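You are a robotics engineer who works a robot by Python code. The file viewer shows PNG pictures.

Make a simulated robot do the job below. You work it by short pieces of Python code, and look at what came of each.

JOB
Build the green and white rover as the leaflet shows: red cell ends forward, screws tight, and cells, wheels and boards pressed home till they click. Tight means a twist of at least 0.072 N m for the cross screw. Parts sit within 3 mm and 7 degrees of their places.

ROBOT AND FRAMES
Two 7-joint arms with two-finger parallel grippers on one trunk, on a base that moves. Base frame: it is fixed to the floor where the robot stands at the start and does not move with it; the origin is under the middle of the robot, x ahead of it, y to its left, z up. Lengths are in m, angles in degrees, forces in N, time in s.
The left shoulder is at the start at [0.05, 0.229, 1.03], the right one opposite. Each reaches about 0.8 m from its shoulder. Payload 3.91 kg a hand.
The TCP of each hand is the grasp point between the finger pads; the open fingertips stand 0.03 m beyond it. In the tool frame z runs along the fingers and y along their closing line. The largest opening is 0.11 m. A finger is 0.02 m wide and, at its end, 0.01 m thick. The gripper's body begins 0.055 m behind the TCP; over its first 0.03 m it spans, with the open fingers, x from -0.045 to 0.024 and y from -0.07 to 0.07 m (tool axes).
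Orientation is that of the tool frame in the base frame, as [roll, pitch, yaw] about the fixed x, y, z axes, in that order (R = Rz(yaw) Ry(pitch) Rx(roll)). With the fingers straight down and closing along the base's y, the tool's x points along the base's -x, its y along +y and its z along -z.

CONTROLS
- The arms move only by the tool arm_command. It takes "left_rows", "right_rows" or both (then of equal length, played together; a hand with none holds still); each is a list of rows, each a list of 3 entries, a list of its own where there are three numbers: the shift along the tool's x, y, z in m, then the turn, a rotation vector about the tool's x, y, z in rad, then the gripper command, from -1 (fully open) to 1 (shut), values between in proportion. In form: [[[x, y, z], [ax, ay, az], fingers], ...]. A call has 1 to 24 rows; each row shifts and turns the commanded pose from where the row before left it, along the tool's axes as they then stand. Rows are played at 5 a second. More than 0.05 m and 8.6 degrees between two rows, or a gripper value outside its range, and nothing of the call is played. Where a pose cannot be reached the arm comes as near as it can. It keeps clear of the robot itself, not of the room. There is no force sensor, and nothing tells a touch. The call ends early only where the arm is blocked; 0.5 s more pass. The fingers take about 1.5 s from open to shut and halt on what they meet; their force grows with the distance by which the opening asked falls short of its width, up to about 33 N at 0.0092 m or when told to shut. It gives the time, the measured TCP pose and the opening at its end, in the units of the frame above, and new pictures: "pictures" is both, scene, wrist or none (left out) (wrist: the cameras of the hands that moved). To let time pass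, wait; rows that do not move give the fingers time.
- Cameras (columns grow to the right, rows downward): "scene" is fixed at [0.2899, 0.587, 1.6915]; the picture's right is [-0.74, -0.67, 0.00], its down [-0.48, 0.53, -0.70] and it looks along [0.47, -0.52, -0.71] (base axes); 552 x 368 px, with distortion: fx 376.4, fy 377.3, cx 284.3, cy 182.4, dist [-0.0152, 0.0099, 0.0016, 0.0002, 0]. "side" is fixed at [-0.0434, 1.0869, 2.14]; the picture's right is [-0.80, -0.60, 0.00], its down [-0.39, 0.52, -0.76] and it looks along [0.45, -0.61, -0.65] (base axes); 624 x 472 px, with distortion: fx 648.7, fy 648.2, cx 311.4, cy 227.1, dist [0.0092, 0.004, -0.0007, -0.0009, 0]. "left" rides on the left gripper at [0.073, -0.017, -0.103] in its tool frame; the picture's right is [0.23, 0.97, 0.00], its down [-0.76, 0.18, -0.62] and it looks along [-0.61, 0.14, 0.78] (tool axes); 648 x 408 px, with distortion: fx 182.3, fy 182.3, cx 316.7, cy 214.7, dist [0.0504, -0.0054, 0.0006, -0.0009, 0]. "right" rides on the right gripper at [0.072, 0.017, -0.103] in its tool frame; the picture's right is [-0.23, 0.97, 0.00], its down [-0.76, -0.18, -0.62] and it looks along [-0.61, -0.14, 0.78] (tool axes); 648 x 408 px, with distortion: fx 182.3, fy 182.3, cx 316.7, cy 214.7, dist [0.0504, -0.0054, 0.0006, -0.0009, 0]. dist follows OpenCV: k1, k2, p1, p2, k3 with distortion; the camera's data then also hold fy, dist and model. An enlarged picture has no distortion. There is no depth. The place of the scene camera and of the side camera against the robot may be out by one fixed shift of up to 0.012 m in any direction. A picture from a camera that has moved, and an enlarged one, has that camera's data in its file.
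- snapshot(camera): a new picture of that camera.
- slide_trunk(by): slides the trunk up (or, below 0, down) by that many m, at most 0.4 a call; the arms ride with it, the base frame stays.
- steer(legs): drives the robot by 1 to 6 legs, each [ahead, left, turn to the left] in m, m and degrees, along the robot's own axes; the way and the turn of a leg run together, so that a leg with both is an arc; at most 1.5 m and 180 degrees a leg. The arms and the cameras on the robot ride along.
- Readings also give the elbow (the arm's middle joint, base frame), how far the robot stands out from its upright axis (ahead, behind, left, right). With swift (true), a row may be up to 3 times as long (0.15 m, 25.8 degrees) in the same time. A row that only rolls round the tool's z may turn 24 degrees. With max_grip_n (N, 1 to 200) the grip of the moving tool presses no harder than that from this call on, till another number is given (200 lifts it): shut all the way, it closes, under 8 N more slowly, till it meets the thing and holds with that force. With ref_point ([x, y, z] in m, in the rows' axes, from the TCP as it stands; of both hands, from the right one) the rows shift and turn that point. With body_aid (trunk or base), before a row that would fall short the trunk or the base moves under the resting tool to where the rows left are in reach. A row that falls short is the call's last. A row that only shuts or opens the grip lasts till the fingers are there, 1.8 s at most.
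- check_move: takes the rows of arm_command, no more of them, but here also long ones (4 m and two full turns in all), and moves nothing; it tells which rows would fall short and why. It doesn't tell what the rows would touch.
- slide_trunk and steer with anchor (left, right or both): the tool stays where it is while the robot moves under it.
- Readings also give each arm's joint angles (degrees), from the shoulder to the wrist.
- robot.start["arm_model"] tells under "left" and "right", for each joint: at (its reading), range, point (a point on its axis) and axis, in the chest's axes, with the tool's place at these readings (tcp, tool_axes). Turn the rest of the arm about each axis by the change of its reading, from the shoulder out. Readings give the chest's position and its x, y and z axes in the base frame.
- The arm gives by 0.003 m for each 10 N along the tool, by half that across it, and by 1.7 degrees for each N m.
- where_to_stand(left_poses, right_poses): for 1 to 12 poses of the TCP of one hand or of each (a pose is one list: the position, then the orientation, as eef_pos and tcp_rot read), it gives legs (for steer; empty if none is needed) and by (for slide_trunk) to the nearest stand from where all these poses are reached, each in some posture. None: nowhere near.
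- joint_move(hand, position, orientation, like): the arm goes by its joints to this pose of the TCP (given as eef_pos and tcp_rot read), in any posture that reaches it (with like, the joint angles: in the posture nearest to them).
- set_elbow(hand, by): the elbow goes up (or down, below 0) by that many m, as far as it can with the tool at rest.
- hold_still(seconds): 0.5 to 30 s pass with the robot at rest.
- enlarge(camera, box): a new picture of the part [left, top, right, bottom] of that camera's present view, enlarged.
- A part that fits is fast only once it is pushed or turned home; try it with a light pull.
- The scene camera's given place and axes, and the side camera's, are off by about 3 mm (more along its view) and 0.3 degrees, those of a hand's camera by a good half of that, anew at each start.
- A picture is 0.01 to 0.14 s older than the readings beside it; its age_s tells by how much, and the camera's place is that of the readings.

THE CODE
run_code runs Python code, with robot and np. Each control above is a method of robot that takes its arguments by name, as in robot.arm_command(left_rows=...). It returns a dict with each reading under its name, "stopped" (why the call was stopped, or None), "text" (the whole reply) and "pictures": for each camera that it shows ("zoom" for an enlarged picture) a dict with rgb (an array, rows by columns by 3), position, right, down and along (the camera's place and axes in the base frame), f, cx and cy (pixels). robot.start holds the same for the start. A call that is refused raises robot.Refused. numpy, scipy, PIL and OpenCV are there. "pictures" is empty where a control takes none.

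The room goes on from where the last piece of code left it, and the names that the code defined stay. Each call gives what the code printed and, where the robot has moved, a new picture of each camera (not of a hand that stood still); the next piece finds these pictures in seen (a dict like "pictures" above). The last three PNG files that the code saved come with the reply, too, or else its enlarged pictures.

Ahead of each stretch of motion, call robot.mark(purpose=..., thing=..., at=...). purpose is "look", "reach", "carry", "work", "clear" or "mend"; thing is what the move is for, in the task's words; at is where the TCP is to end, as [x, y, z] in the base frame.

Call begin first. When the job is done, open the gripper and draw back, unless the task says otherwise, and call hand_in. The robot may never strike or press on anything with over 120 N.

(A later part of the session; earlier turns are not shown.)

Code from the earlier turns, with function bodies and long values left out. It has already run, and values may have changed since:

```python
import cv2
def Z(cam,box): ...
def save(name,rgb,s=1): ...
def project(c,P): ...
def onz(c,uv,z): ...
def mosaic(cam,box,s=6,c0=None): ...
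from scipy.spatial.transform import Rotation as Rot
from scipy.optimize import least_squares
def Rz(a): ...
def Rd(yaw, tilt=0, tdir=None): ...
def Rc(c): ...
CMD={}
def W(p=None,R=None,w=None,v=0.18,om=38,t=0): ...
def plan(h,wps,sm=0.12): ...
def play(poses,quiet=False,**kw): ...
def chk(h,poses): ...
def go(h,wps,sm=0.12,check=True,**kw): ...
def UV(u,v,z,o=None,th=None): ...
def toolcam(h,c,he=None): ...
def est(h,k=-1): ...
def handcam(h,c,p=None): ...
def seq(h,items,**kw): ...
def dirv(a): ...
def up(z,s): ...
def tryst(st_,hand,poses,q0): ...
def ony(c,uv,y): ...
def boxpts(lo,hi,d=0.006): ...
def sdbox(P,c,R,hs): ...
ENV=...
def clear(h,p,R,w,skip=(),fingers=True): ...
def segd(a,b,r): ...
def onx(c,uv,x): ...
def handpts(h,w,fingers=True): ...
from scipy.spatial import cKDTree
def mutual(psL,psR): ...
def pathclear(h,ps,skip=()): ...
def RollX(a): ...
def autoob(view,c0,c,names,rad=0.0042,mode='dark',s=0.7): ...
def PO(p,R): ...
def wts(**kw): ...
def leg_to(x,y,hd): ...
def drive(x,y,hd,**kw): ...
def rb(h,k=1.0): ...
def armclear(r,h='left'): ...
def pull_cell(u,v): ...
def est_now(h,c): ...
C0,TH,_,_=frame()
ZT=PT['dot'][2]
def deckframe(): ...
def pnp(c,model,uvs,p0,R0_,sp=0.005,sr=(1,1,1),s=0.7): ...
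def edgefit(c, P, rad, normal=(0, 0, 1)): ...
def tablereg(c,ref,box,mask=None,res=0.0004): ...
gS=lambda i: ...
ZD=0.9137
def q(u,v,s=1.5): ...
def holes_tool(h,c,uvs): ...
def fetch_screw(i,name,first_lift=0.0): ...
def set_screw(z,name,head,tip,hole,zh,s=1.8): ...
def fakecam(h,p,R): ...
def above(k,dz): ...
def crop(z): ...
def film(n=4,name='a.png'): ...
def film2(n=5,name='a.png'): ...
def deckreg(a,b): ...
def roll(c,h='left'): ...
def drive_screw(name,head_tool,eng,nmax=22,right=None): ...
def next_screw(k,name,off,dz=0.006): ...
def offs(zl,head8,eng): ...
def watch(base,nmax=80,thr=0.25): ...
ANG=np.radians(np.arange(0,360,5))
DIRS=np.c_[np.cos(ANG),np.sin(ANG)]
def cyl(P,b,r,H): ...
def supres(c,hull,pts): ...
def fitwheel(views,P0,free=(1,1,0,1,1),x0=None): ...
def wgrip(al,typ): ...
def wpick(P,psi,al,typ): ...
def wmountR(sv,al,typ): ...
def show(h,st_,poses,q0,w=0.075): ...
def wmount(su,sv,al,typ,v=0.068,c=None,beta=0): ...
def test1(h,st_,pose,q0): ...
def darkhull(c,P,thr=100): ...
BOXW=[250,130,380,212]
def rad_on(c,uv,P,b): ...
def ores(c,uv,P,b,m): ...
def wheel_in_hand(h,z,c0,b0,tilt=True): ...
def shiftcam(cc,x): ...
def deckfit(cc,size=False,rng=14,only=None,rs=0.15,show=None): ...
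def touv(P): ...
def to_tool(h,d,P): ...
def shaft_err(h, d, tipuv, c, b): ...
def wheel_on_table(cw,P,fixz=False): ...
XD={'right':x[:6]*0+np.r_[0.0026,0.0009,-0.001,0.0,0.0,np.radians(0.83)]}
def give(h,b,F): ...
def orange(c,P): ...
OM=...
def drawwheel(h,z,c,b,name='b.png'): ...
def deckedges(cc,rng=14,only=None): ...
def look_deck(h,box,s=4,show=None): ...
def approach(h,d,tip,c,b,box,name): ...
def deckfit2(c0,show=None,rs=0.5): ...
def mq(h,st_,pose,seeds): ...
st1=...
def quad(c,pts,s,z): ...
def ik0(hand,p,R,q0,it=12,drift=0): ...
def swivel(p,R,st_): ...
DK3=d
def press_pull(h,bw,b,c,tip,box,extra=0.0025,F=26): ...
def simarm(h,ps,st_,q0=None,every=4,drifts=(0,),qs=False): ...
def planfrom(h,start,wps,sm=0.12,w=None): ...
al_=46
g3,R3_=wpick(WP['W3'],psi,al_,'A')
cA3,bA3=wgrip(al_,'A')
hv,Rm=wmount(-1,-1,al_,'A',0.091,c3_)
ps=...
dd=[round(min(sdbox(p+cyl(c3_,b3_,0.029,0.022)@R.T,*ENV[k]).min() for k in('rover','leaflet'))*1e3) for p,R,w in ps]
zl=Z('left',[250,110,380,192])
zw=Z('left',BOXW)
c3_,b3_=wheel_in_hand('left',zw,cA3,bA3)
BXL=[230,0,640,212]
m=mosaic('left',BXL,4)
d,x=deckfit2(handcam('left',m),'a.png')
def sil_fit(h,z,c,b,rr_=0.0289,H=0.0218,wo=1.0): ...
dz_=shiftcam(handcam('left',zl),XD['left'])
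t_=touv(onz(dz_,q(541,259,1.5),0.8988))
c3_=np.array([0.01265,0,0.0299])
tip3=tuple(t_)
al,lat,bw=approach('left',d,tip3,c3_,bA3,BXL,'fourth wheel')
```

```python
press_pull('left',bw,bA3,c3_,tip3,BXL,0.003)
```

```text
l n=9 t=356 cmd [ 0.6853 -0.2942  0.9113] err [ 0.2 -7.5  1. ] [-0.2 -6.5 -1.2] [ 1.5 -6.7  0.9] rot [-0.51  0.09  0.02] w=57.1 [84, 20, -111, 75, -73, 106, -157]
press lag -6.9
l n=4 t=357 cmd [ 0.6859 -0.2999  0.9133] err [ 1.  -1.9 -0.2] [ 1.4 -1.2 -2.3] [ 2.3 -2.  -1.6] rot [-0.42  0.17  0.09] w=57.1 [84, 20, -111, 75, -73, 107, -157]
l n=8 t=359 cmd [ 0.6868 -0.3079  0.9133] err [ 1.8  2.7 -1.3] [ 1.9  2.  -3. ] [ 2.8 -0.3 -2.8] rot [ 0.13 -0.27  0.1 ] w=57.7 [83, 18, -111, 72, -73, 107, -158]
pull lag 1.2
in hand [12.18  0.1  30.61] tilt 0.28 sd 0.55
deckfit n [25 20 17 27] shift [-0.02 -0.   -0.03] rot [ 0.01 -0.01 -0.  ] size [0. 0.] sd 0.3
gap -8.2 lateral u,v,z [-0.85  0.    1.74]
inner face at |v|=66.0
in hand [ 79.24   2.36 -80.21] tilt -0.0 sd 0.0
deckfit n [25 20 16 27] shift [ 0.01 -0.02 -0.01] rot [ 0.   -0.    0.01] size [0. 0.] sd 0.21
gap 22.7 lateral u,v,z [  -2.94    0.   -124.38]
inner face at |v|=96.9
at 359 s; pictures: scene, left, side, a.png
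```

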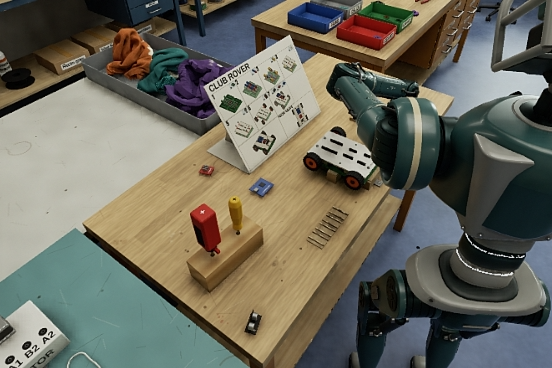

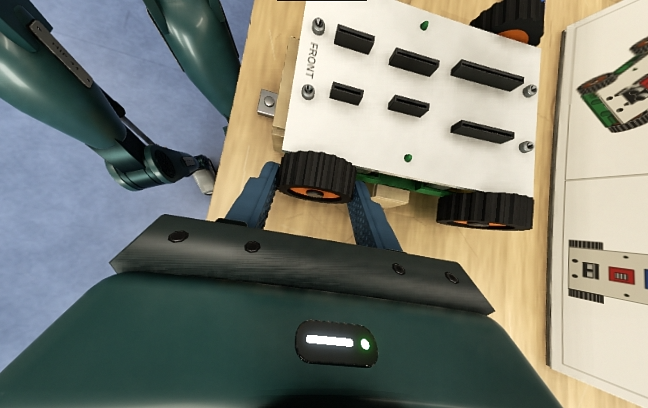

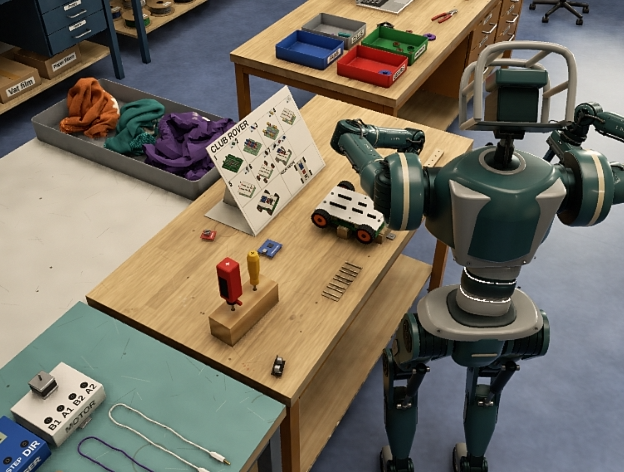

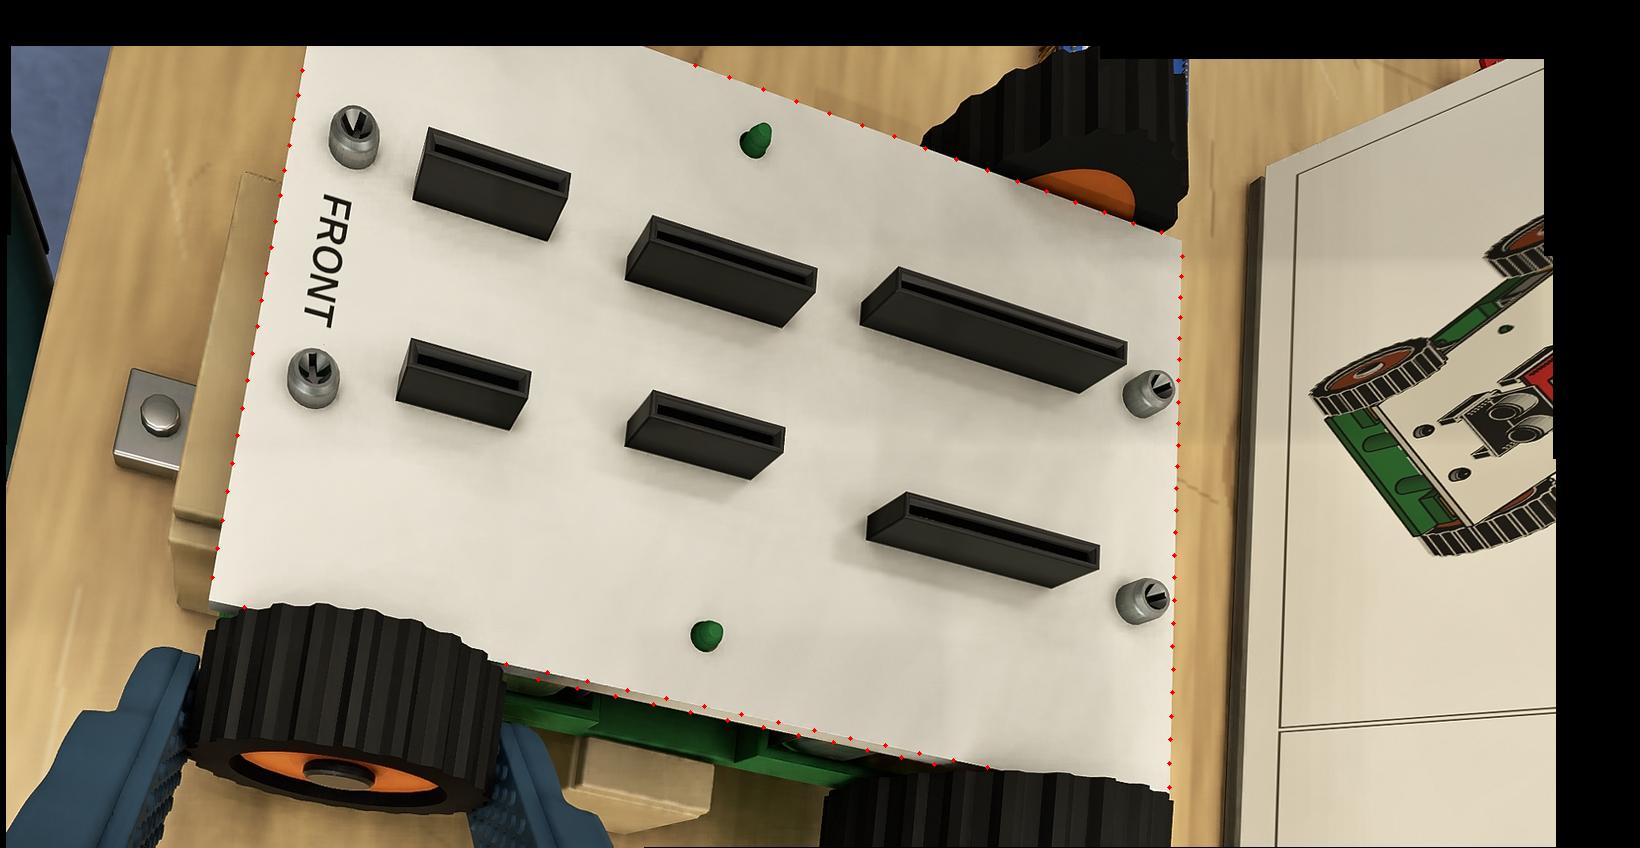

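```python
d=look_deck('left',BXL);zw=Z('left',BOXW)
tcx=to_tool('left',d,UV(*tip3));print('hand relative to shaft tip, mm along the axis',((tcx-c3_)@bA3*1e3).round(1))
pL,RLm=CMD['left'];CB=np.array([0.877,0.0455,ZT+0.011]);gC=CB+[0,0,0.023];RC_=Rd(7.7)
psA=planfrom('left',(pL,RLm),[W(pL-bw*0.004+[0,0,0.05],Rd(-84,25,96),v=0.09),W([0.75,-0.2,1.01],Rd(-55),om=40),W(gC+[-0.01,-0.03,0.08],RC_,0.078,om=40),W(gC+[0,0,0.03],v=0.1)],w=0.076)
print(len(psA),pathclear('left',psA));qe=simarm('left',psA,st1)
plC=UV(0.0462,0,ZD+0.0106+0.023)
ps2=planfrom('left',(gC,RC_),[W(gC+[0,-0.01,0.09],v=0.1),W(plC+[0,0.0,0.04],Rd(TH-90),om=40),W(plC,v=0.05)],w=0.06);print(len(ps2),pathclear('left',ps2));qe=simarm('left',ps2,st1,qe)
RB=np.array([1.0592,0.1088,ZT+0.011])
for tl in(15,20,25,30):
    R=Rd(115.8,tl,295.8);a=np.radians(tl);g=RB+dirv(25.8)*0.0025-R@np.array([-0.002,0,0.026])+[0,0,0.005]
    P=g+handpts('left',0.02)@R.T;print(tl,clear('left',g,R,0.035),'tip over board',((P[:,2].min()-RB[2])*1e3).round(1))
```

```text
deckfit n [25 20 16 27] shift [ 0.01 -0.02 -0.01] rot [ 0.   -0.01  0.01] size [0. 0.] sd 0.2
hand relative to shaft tip, mm along the axis -5.9
21 {'leaflet': 66, 'red': 210, 'yellow': 141, 'block': 101, 'table': 34, 'rover': 8}
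  min (62, 'yellow') [153, 249, 161, 96, 67, 62, 62] err 0.0 end [96, 110, -115, 110, -99, 73, -118] [0.69 0.27 1.19] margins [70, 37, 32, 18, 65, 8, 14]
22 {'leaflet': 59, 'red': 211, 'yellow': 142, 'block': 103, 'table': 9, 'rover': 1}
  min (56, 'yellow') [56, 68, 76, 106, 151, 151, 151] err 0.0 end [94, 70, -109, 116, -96, 76, -166] [0.81 0.1  1.21] margins [71, 36, 28, 23, 64, 30, 5]
15 {'leaflet': 17, 'red': 213, 'yellow': 198, 'block': 185, 'table': 10, 'rover': 271} tip over board -0.9
20 {'leaflet': 26, 'red': 194, 'yellow': 186, 'block': 179, 'table': 10, 'rover': 274} tip over board -1.5
25 {'leaflet': 34, 'red': 178, 'yellow': 174, 'block': 173, 'table': 9, 'rover': 277} tip over board -2.0
30 {'leaflet': 42, 'red': 163, 'yellow': 164, 'block': 167, 'table': 9, 'rover': 280} tip over board -2.5
at 359 s; pictures: 1008_zoom.png, 1009_zoom.png, 1010_zoom.png
```

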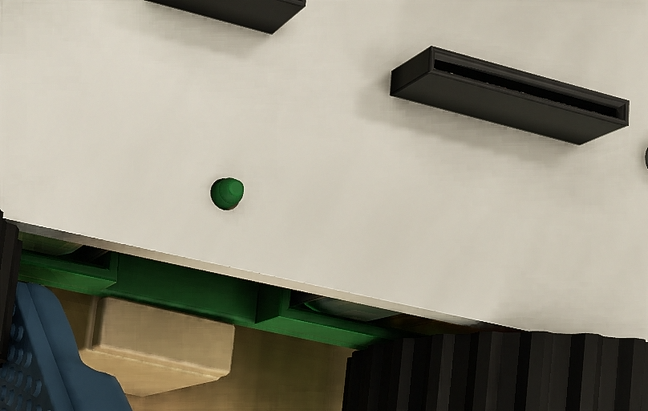

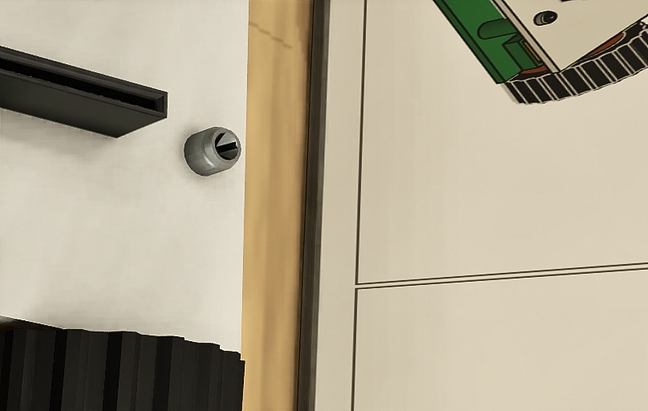

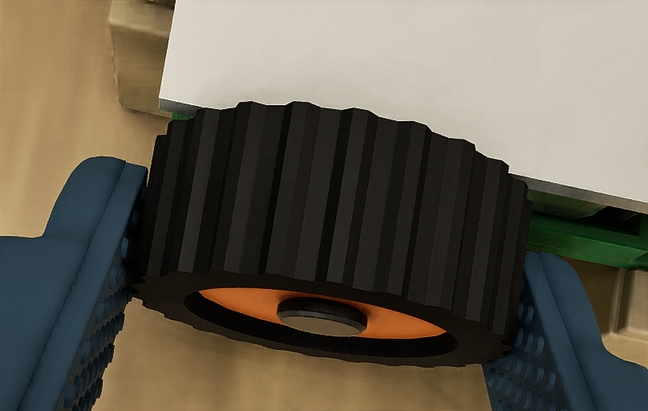

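```python
robot.mark(purpose='clear',thing='fourth wheel',at=(pL+[0,0,0.06]).tolist())
play({'left':[(pL+bw*0.002,RLm,0.074)]*2},max_grip_n=200,quiet=True)
ps=plan('left',[W(pL-bw*0.004+[0,0,0.062],Rd(-84,25,96),v=0.1),W([0.75,-0.2,1.015],Rd(-55),om=40),W(gC+[-0.01,-0.03,0.08],RC_,0.078,om=40),W(gC+[0,0,0.025],v=0.1)])
print(len(ps),chk('left',ps)[:200])
robot.mark(purpose='reach',thing='controller board',at=gC.tolist())
r=play({'left':ps});print(armclear(r))
zl=Z('left',[240,95,400,196]);save('a.png',zl['rgb'],1.8)
```

```text
21 every row is in reach
l n=21 t=364 cmd [0.877  0.0455 0.9081] err [ 1.3 -0.5 -0. ] [ 1.4 -0.3 -0.1] [ 3.1  1.1 -1.1] rot [-0.03  0.2  -0.1 ] w=77.7 [97, 109, -117, 110, -99, 72, -118]
({'red': 68, 'yellow': 94, 'leaflet': 392, 'table': 284}, {'red': 63, 'yellow': 56, 'leaflet': 124, 'table': 189})
at 364 s; pictures: scene, left, side, a.png
```

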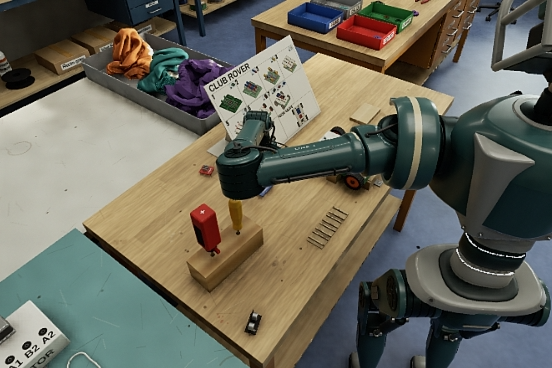

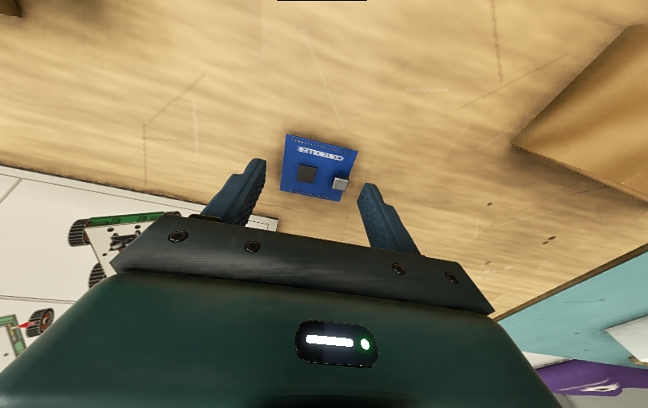

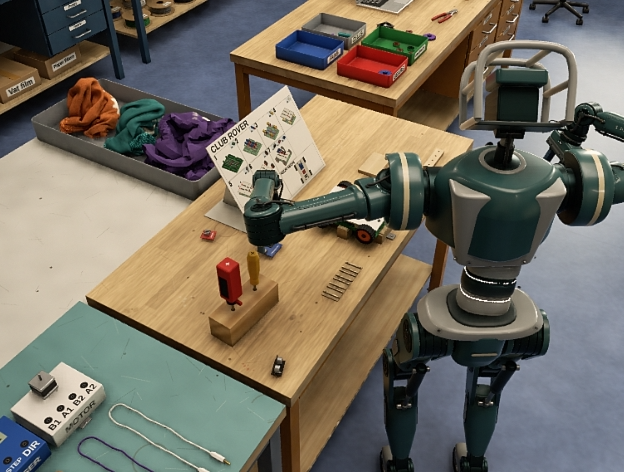

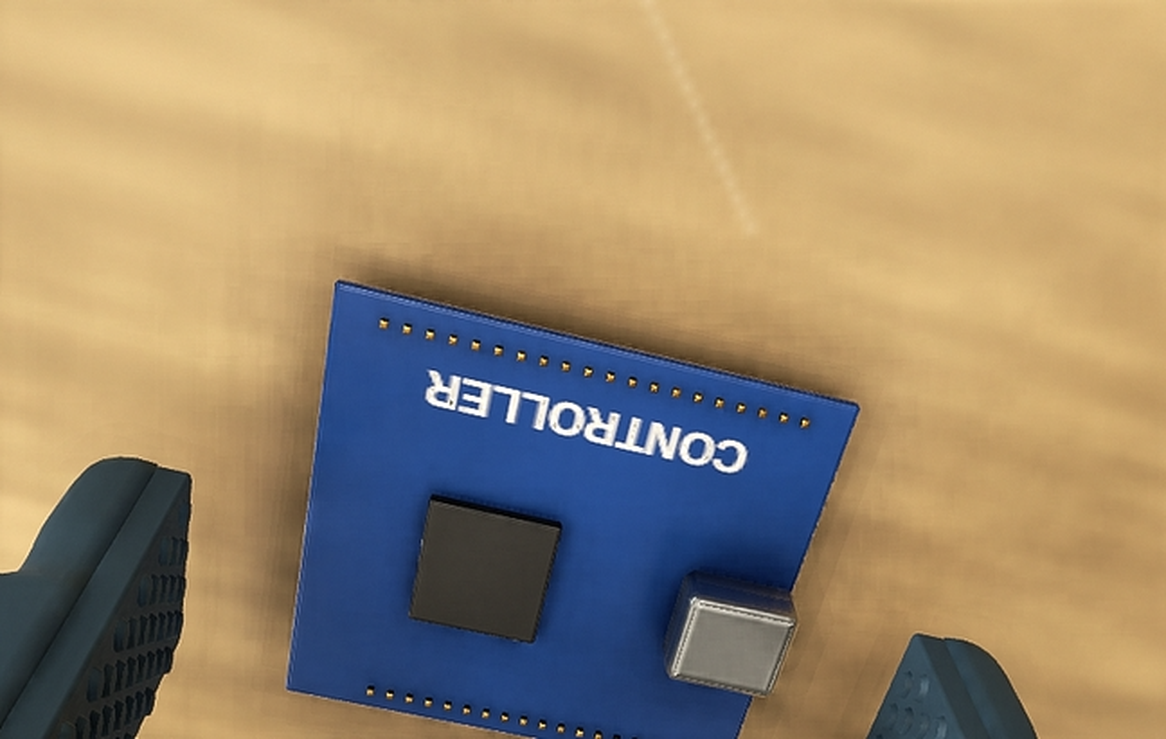

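```python
from scipy import ndimage as ndi
def pinmodel(n1,n2,hv_): return np.array([[(i-(n-1)/2)*0.00254,s*hv_,0.0005] for n,s in((n1,1),(n2,-1)) for i in range(n)])
def golddots(z,mode='blue'):
    f=cv2.GaussianBlur(z['rgb'].astype(np.float32),(0,0),0.7);s=f[...,0] if mode!='red' else f[...,1]
    th=s-cv2.medianBlur(np.clip(s,0,255).astype(np.uint8),15).astype(np.float32);lab,n=ndi.label((th>28)&(f[...,1]>f[...,2]*0.95));out=[]
    for i,sl in enumerate(ndi.find_objects(lab)):
        m=lab[sl]==i+1
        if 2<=m.sum()<=60 and max(m.shape)<11: w=th[sl]*m;yy,xx=np.mgrid[sl];out.append([(w*xx).sum()/w.sum(),(w*yy).sum()/w.sum()])
    return np.array(out)
def boardfit(tc,M,c0,R0_,mode='blue',tilt=0.3,extra=None,name='a.png',box=None,gate=(5,2.0)):
    D=golddots(tc,mode);T_=cKDTree(D)
    def pose(x): return c0+x[:3],Rot.from_rotvec(x[3:6]).as_matrix()@R0_
    def pr(x,M=M): c,R=pose(x);return project(tc,c+M@R.T)
    best=None
    for du in np.arange(-0.004,0.0041,0.0004):
        for dv in np.arange(-0.004,0.0041,0.0004):
          for yw in(-2,0,2):
            x=np.r_[R0_@[du,dv,0],R0_[:,2]*np.radians(yw)];sc=np.minimum(T_.query(pr(x))[0],4).sum()
            if best is None or sc<best[0]: best=(sc,x)
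    x=best[1]
    for g_ in(gate[0],3,gate[1]):
        dist,idx=T_.query(pr(x));ok=dist<g_
        s=least_squares(lambda y:np.r_[((pr(y)[ok]-D[idx[ok]])/0.5).ravel(),(R0_.T@y[3:6])[:2]/np.radians(tilt),y[:3]/0.004],x,x_scale=[1e-3]*3+[0.01]*3,loss='soft_l1');x=s.x
    c,R=pose(x);print('board n=%d/%d'%(ok.sum(),len(M)),'c',(c*1e3).round(2),'rot(board axes)',np.degrees(R0_.T@x[3:6]).round(2),'sd',(np.std(s.fun[:-5])*0.5).round(2))
    if name:
        im=up(tc,2)
        for p in pr(x): cv2.circle(im,tuple(np.round((p*2+0.5)*16).astype(int).tolist()),7*16,(0,255,0),1,cv2.LINE_AA,4)
        if box: cv2.polylines(im,[np.round((pr(x,np.array([[a*box[0],b*box[1],0] for a,b in((1,1),(1,-1),(-1,-1),(-1,1))]))*2+0.5)*16).astype(np.int32)],True,(255,255,0),1,cv2.LINE_AA,4)
        save(name,im)
    return c,R
MC=pinmodel(20,16,0.023);BC=(0.0296,0.0256)
RBT=np.array([[0,1,0],[1,0,0],[0,0,-1.]]).T   # board axes (u,v,up) in the tool frame
BOXB=[250,120,390,208];zl=Z('left',BOXB);tc=toolcam('left',zl);pe,Re=est('left')
cb_,Rb_=boardfit(tc,MC,Re.T@(CB-pe),RBT,box=BC);print('by height',pe[2]-CB[2])
```

```text
board n=34/36 c [ 0.95 -2.11 48.02] rot(board axes) [-0.29  0.05  0.25] sd 0.07
by height 0.04757976944077413
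at 364 s; pictures: a.png
```

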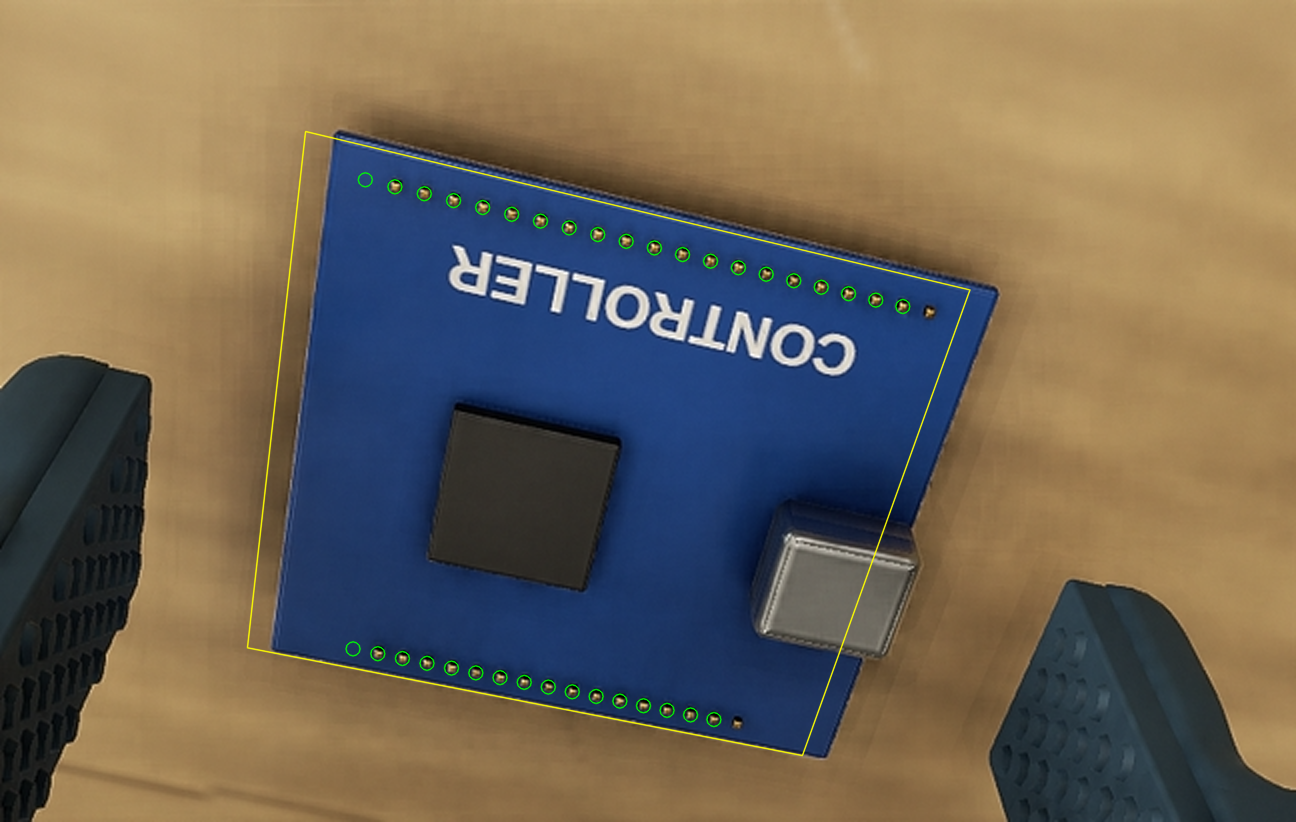

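```python
_bf=boardfit
def boardfit(tc,M,c0,R0_,mode='blue',**kw):
    import io,contextlib
    D=cKDTree(golddots(tc,mode))
    with contextlib.redirect_stdout(io.StringIO()): c,R=_bf(tc,M,c0,R0_,mode,tilt=kw.get('tilt',0.3),name=None)
    k=max((0,-1,1,-2,2),key=lambda k:(D.query(project(tc,c+R[:,0]*0.00254*k+M@R.T))[0]<1.5).sum());c=c+R[:,0]*0.00254*k
    dist,idx=D.query(project(tc,c+M@R.T));ok=dist<1.5;tilt=kw.get('tilt',0.3);r0=Rot.from_matrix(R@R0_.T).as_rotvec()
    pr=lambda x,M=M:project(tc,x[:3]+M@(Rot.from_rotvec(x[3:]).as_matrix()@R0_).T)
    s=least_squares(lambda y:np.r_[((pr(y)[ok]-D.data[idx[ok]])/0.3).ravel(),(R0_.T@y[3:6])[:2]/np.radians(tilt)],np.r_[c,r0],x_scale=[1e-3]*3+[0.01]*3,loss='soft_l1');x=s.x
    print('board n=%d/%d'%(ok.sum(),len(M)),'c',(x[:3]*1e3).round(2),'rot(board axes)',np.degrees(R0_.T@x[3:6]).round(2),'sd',(np.std(s.fun[:-2])*0.3).round(2))
    name=kw.get('name','a.png');box=kw.get('box')
    if name:
        im=up(tc,2)
        for p in pr(x): cv2.circle(im,tuple(np.round((p*2+0.5)*16).astype(int).tolist()),7*16,(0,255,0),1,cv2.LINE_AA,4)
        if box: cv2.polylines(im,[np.round((pr(x,np.array([[a*box[0],b*box[1],0] for a,b in((1,1),(1,-1),(-1,-1),(-1,1))]))*2+0.5)*16).astype(np.int32)],True,(255,255,0),1,cv2.LINE_AA,4)
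        save(name,im)
    return x[:3],Rot.from_rotvec(x[3:]).as_matrix()@R0_
cb_,Rb_=boardfit(tc,MC,Re.T@(CB-pe),RBT,box=BC)
p,R=CMD['left'];g=p+R@(cb_-[0,0,0.0235]);print((g-p)*1e3)
assert np.linalg.norm((g-p)[:2])<0.004
r=seq('left',[[W(g+[0,0,0.008],w=0.072,v=0.03),W(g,w=0.068,v=0.02)],0.0])
BOXB=[245,135,395,229];zl=Z('left',BOXB);cb_,Rb_=boardfit(toolcam('left',zl),MC,np.array([0,0,0.0235]),RBT,box=BC,tilt=2)
```

```text
board n=36/36 c [ 0.96  0.43 48.03] rot(board axes) [-0.32  0.06  0.25] sd 0.07
[ -1.0071   0.2971 -24.5301]
l n=7 t=366 cmd [0.876  0.0458 0.8836] err [ 0.1  0.2 -2. ] [-0.6 -0.1 -1.1] [ 1.2 -0.5 -1.5] rot [-0.03  0.2   0.2 ] w=59.1 [95, 107, -120, 108, -100, 67, -117]
board n=36/36 c [-0.47 -0.2  22.17] rot(board axes) [-0.36 -0.05 -0.08] sd 0.06
at 367 s; pictures: scene, left, side, a.png
```

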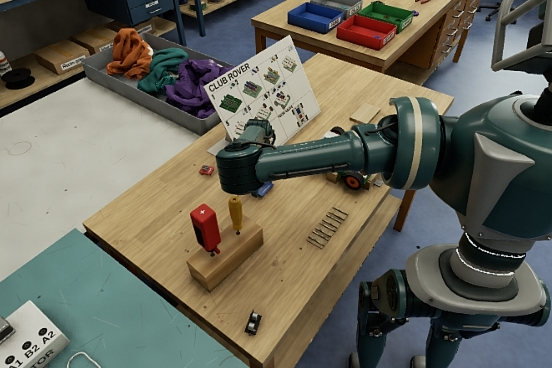

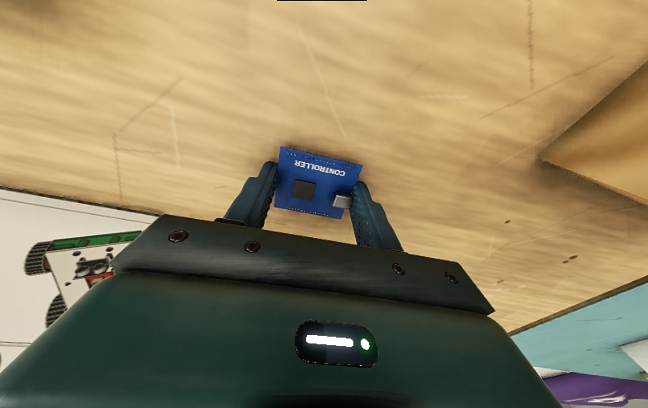

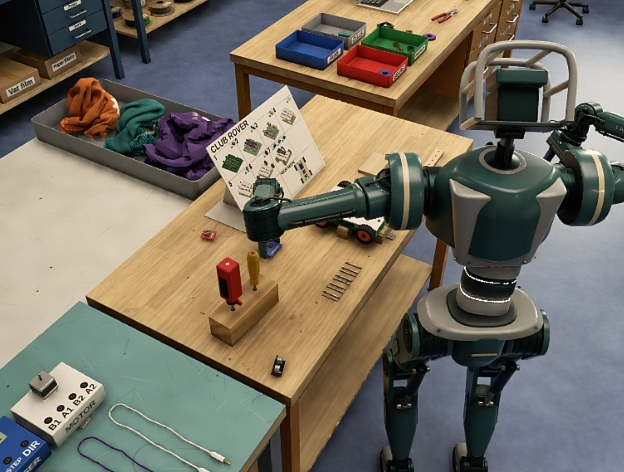

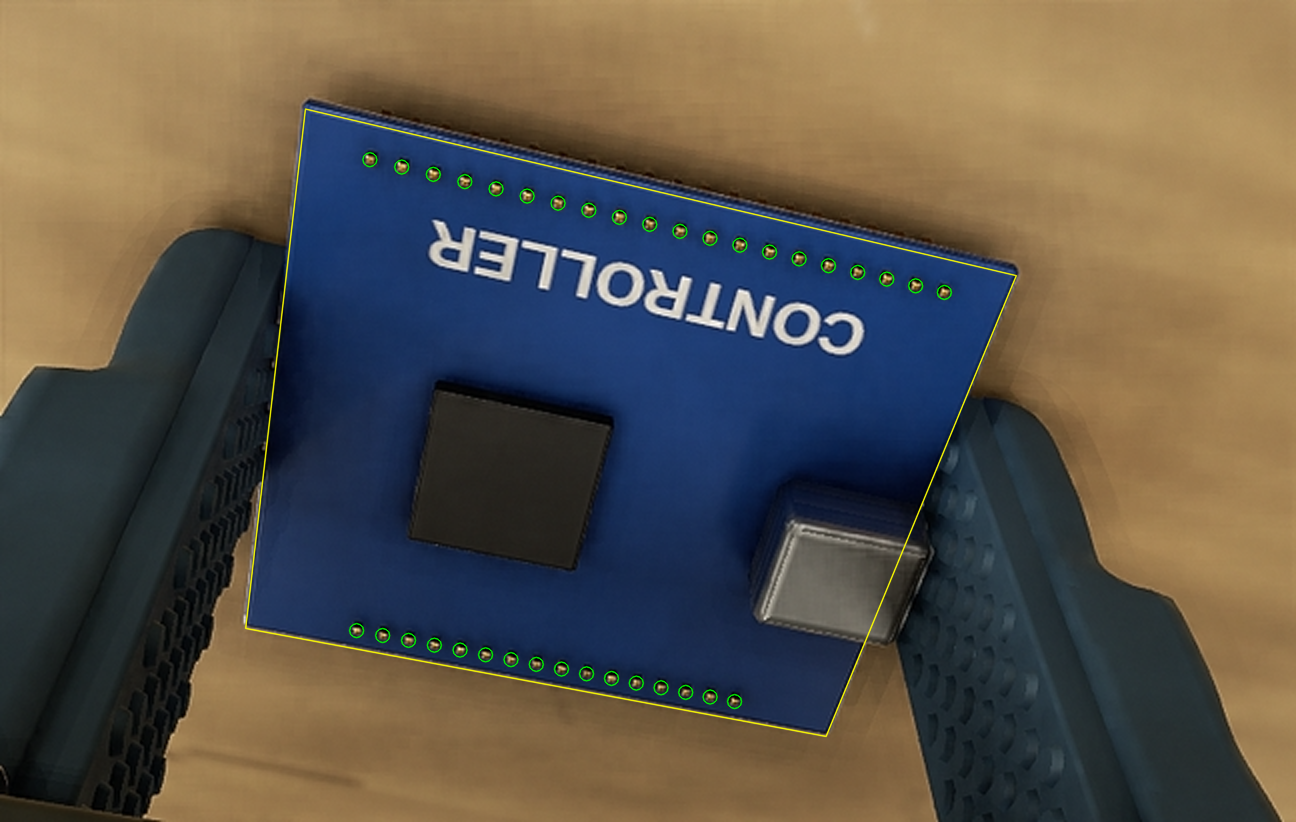

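```python
SOCK={'C+':[0.0462,0.023,0.0272],'C-':[0.0462,-0.023,0.0222],'D+':[-0.0158,0.017,0.0172],'D-':[-0.0158,-0.017,0.0134],'S+':[-0.063,0.02,0.0134],'S-':[-0.063,-0.02,0.011]}
def sbox(x): return np.array([UV(x[0]+a*x[2],x[1]+b*x[3],ZD+c*x[4]) for a in(-1,1) for b in(-1,1) for c in(0,1)])
def shull(c,x):
    g=cv2.GaussianBlur(c['rgb'].astype(np.float32),(0,0),0.6).mean(2);pm=np.zeros(g.shape,np.uint8);cv2.fillConvexPoly(pm,cv2.convexHull(np.round(project(c,sbox(x))).astype(np.int32)),1)
    m=(g<120).astype(np.uint8)&cv2.dilate(pm,np.ones((13,13),np.uint8));return cv2.convexHull(max(cv2.findContours(m,cv2.RETR_EXTERNAL,cv2.CHAIN_APPROX_NONE)[0],key=cv2.contourArea))[:,0].astype(float)
for k,v in SOCK.items():
    x0=np.r_[v,0.0025,0.0085];vs=[DK3,d];hs=[shull(c,x0) for c in vs]
    s=least_squares(lambda x:np.concatenate([supres(c,h,sbox(x)) for c,h in zip(vs,hs)]),x0,x_scale=1e-3,loss='soft_l1');print(k,(s.x*1e3).round(2),np.std(s.fun).round(2));SOCK[k]=s.x
```

```text
C+ [45.91 23.   27.34  2.59  8.45] 0.33
C- [ 45.86 -22.89  22.25   2.63   8.41] 0.35
D+ [-15.92  17.03  17.22   2.62   8.41] 0.26
D- [-15.97 -16.92  13.42   2.57   8.38] 0.38
S+ [-63.    19.78  13.47   2.37   8.86] 2.63
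S- [-62.85 -19.91  10.85   2.52   8.45] 0.28
at 367 s; pictures: none, as the robot has not moved
```

```python
SC={'C':np.array([0.0459,0.00005]),'D':np.array([-0.01595,0.00005]),'S':np.array([-0.0629,0.0])};ZSK=ZD+0.00843
Rp=Rd(TH+0.5-90);hvC=UV(*SC['C'],ZSK+0.008+0.011)-Rp@cb_;p=CMD['left'][0]
ps=plan('left',[W(p+[-0.002,-0.008,0.07],v=0.1),W(hvC+[0.01,0.05,0.035],Rd(TH-75),om=40),W(hvC+[0,0,0.012],Rp,v=0.08),W(hvC,v=0.04)])
print(len(ps),chk('left',ps)[:200],pathclear('left',[(a,b,0.06) for a,b,c_ in ps]));simarm('left',ps,st1)
robot.mark(purpose='carry',thing='controller board to its sockets',at=hvC.tolist())
r=play({'left':ps})
zl=Z('left',BOXB);cb_,Rb_=boardfit(toolcam('left',zl),MC,cb_,RBT,box=BC,tilt=2,name='b.png')
BXL=[0,0,648,260];m=mosaic('left',BXL,3);d,x=deckfit2(handcam('left',m),'a.png');XD['left']=x;print(x[:3]*1e3,np.degrees(x[3:]))
```

```text
20 every row is in reach {'leaflet': 60, 'red': 210, 'yellow': 141, 'block': 102, 'table': 9, 'rover': 17}
  min (55, 'yellow') [55, 67, 79, 111, 147, 152] err 0.0 end [96, 71, -108, 117, -94, 78, -166] [0.81 0.1  1.22] margins [70, 36, 28, 22, 64, 30, 6]
l n=20 t=371 cmd [ 0.7931 -0.1943  0.9633] err [ 1.5  0.6 -1.4] [ 1.   0.3 -2.3] [ 1.5  0.5 -1.7] rot [-0.2  -0.02  0.08] w=59.1 [93, 72, -106, 117, -95, 78, -166]
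board n=36/36 c [-0.57 -0.16 22.16] rot(board axes) [-0.33  0.11 -0.13] sd 0.07
deckfit n [15 24 24 20] shift [-0.06 -0.08  0.07] rot [ 0.03 -0.01  0.01] size [0. 0.] sd 0.32
[ 1.5145 -1.1019  0.011 ] [ 0.1467  0.0084 -1.2552]
at 371 s; pictures: scene, left, side, b.png, a.png
```

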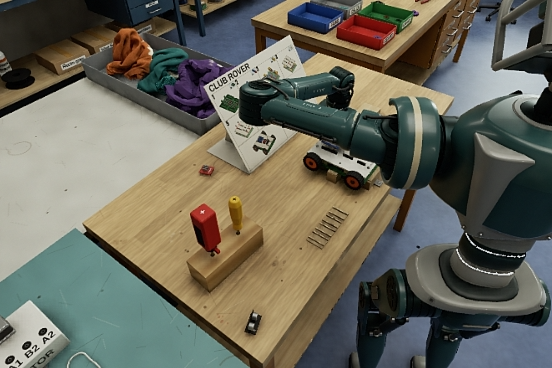

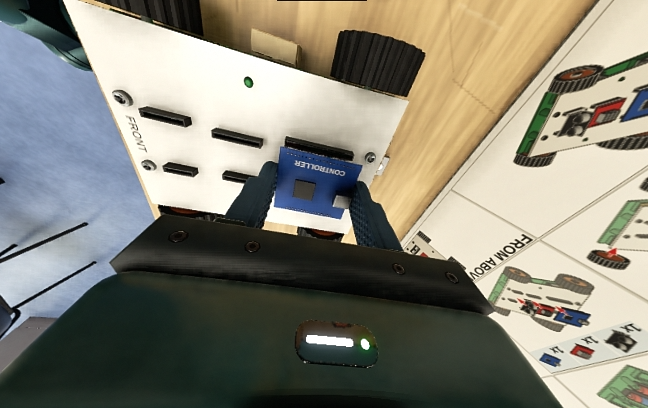

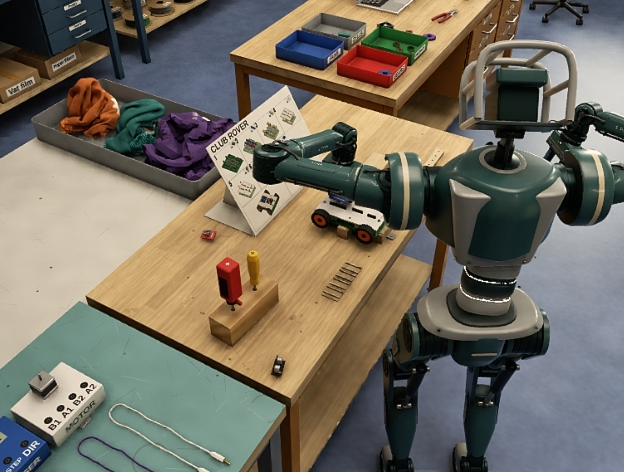

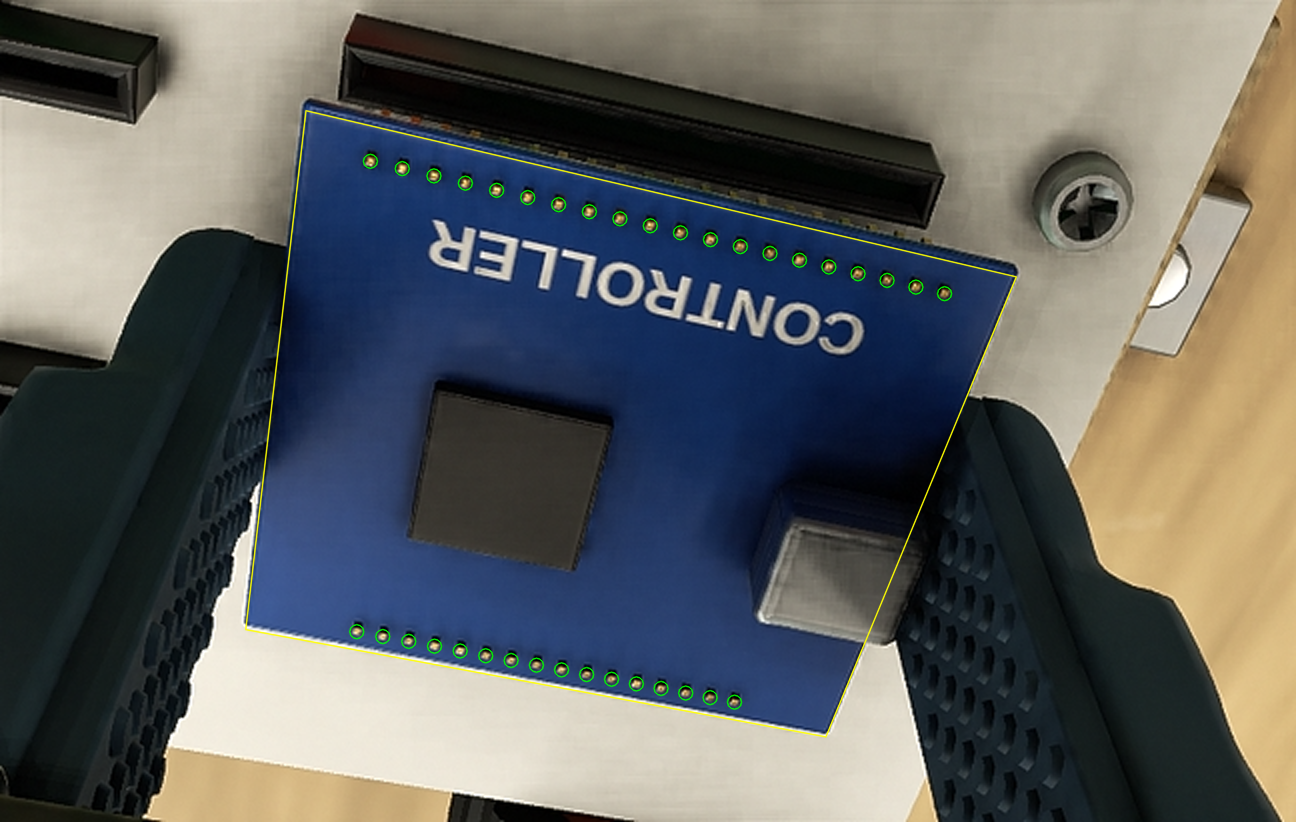

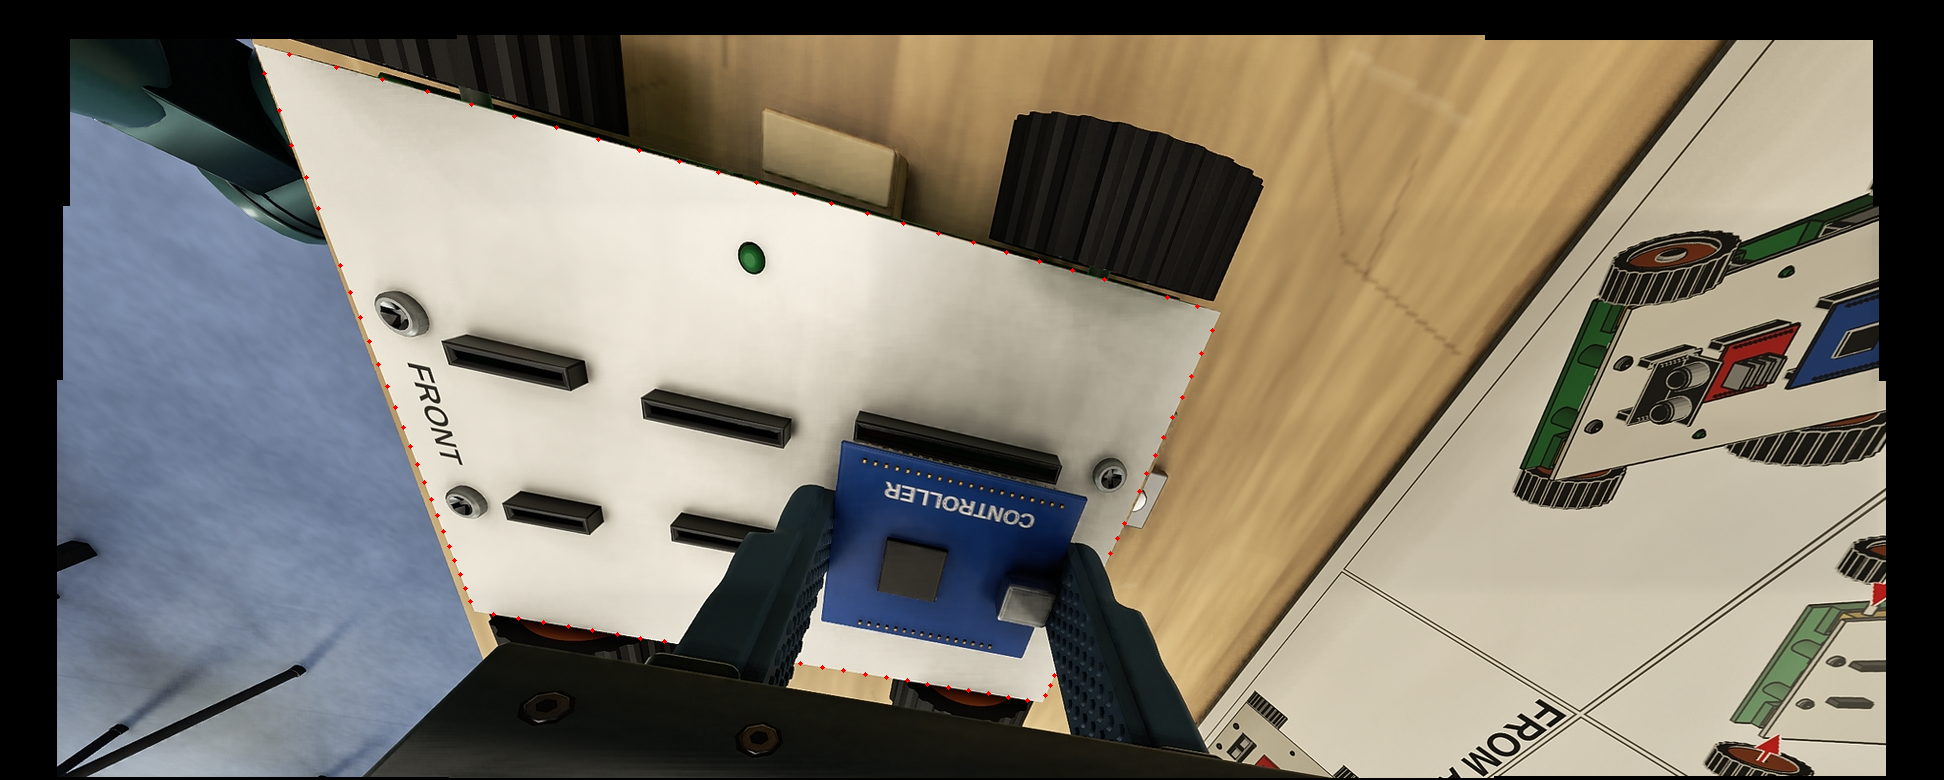

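```python
def from_tool(h,d,c,Rb):
    tc=toolcam(h,d);Rw=Rc(d)@Rc(tc).T;return d['position']+Rw@(c-tc['position']),Rw@Rb
def board_err(d,c,Rb,key,verbose=True):
    P,Rw=from_tool('left',d,c,Rb);tipc=P-Rw[:,2]*0.011;uv=touv(tipc);rv=np.degrees(Rot.from_matrix(Rz(-TH)@Rw).as_rotvec())
    e=uv[:2]-SC[key]
    if verbose: print('pins: du,dv',(e*1e3).round(2),'tip over socket %.2f'%((tipc[2]-ZSK)*1e3),'top over deck %.2f'%((P[2]-ZD)*1e3),'rot',rv.round(2))
    return e,tipc[2]-ZSK,rv
def correct(d,c,Rb,key,hz):
    e,gap,rv=board_err(d,c,Rb,key);p,R=CMD['left'];P,Rw=from_tool('left',d,c,Rb);Rdeck=R@Rb@(Rz(-TH)@Rw).T
    Rn=Rz(-rv[2])@R;pt=c-Rb[:,2]*0.011
    return p+R@pt-Rdeck@np.r_[e,0]*[1,1,0]+[0,0,hz-gap]-Rn@pt,Rn
pn,Rn=correct(d,cb_,Rb_,'C',0.0015);print((pn-CMD['left'][0])*1e3)
r=go('left',[W(pn+[0,0,0.003],Rn,t=0.4),W(pn,v=0.01)],sm=0.06,check=False)
d=look_deck('left',BXL,3);e,gap,rv=board_err(d,cb_,Rb_,'C')
zl=Z('left',BOXB);save('b.png',zl['rgb'],2)
```

```text
pins: du,dv [ 1.26 -1.2 ] tip over socket 6.06 top over deck 25.49 rot [-0.41  0.01 -0.93]
[-1.4214  1.028  -4.5583]
l n=5 t=372 cmd [ 0.7917 -0.1933  0.9587] err [ 2.1 -0.8 -1.5] [ 2.2 -1.6 -1.8] [ 2.7 -1.  -1.5] rot [-0.18 -0.13  0.05] w=59.1 [93, 71, -106, 117, -96, 78, -164]
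deckfit n [14 25 23 20] shift [-0.08 -0.    0.03] rot [ 0.   -0.02 -0.  ] size [0. 0.] sd 0.25
pins: du,dv [ 0.59 -1.35] tip over socket 1.99 top over deck 21.41 rot [-0.43 -0.04  0.2 ]
at 372 s; pictures: scene, left, side, b.png
```

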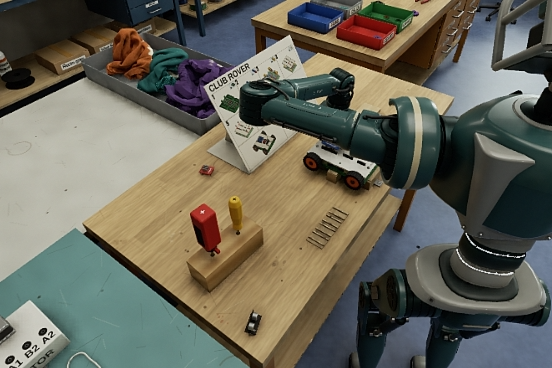

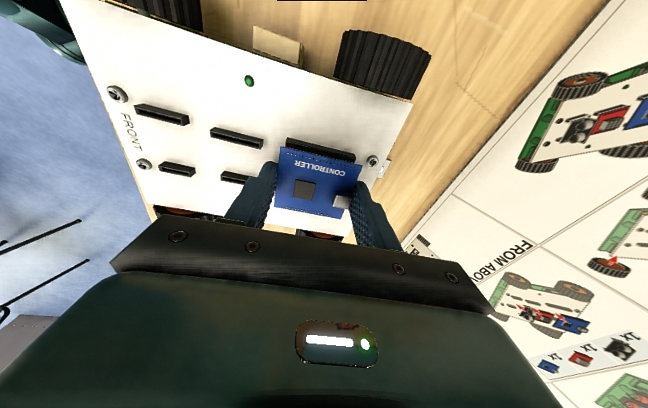

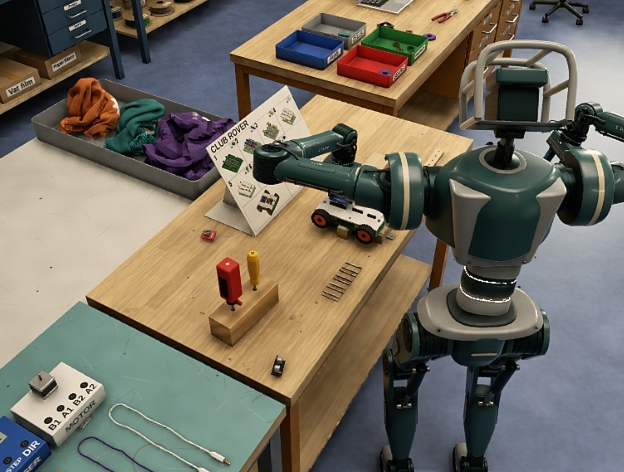

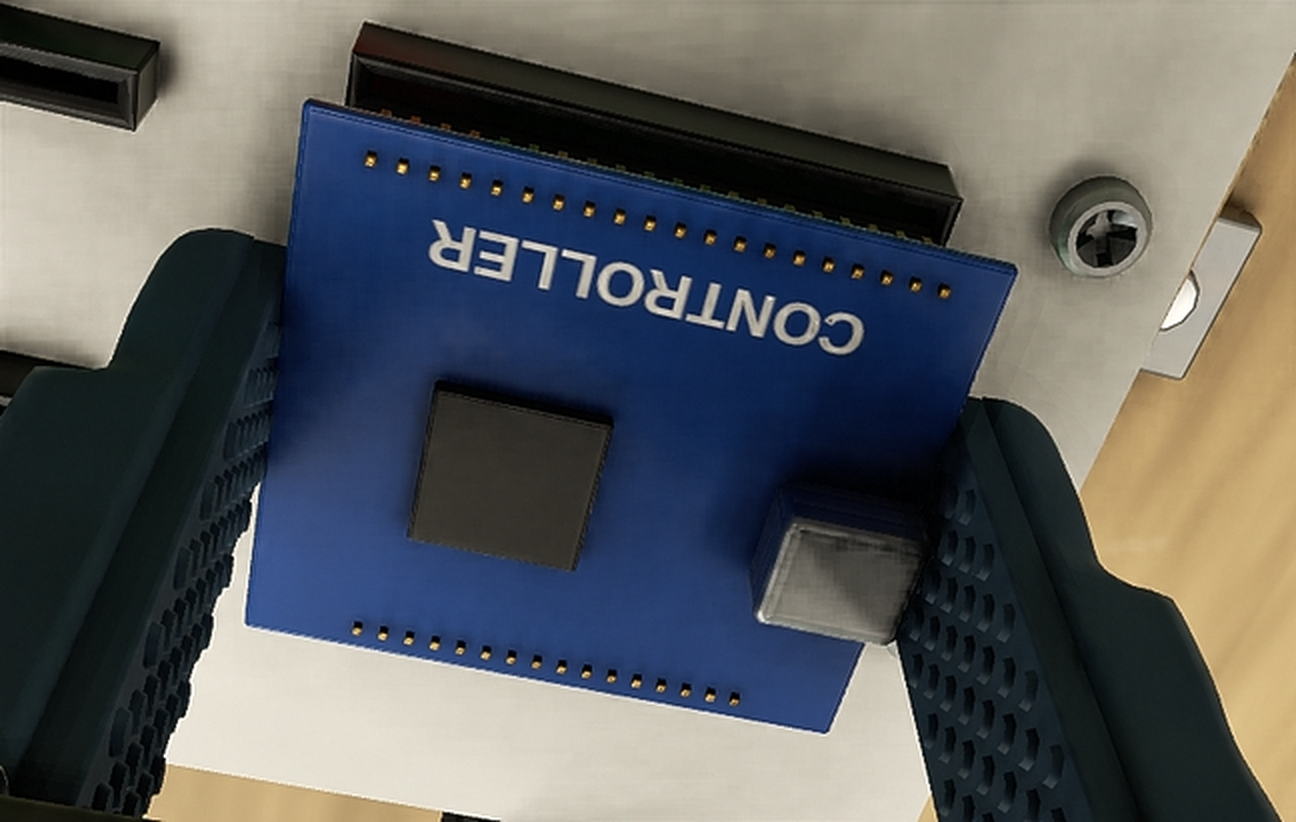

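```python
pn,Rn=correct(d,cb_,Rb_,'C',0.0012)
robot.mark(purpose='work',thing='press the controller board into its sockets',at=(pn+[0,0,-0.011]).tolist())
r=go('left',[W(pn,Rn,t=0.4),W(pn+[0,0,-0.0072],v=0.008)],sm=0.06,check=False)
d=look_deck('left',BXL,3);zl=Z('left',BOXB);cb2,Rb2=boardfit(toolcam('left',zl),MC,cb_,RBT,box=BC,tilt=2,name='b.png');e,gap,rv=board_err(d,cb2,Rb2,'C')
```

```text
pins: du,dv [ 0.59 -1.35] tip over socket 1.99 top over deck 21.41 rot [-0.43 -0.04  0.2 ]
l n=8 t=374 cmd [ 0.791  -0.192   0.9508] err [ 1.5 -0.9 -0.5] [ 2.2 -1.7 -1.8] [ 3.5 -0.6 -1.2] rot [0.09 0.11 0.15] w=59.1 [92, 71, -106, 116, -96, 77, -165]
deckfit n [13 25 24 19] shift [ 0.04  0.03 -0.02] rot [-0.01  0.01  0.  ] size [0. 0.] sd 0.23
board n=36/36 c [-0.56 -0.16 22.15] rot(board axes) [-0.25  0.1  -0.12] sd 0.07
pins: du,dv [ 0.1  -0.34] tip over socket -6.49 top over deck 12.94 rot [-0.07  0.19 -0.24]
at 374 s; pictures: scene, left, side, b.png
```

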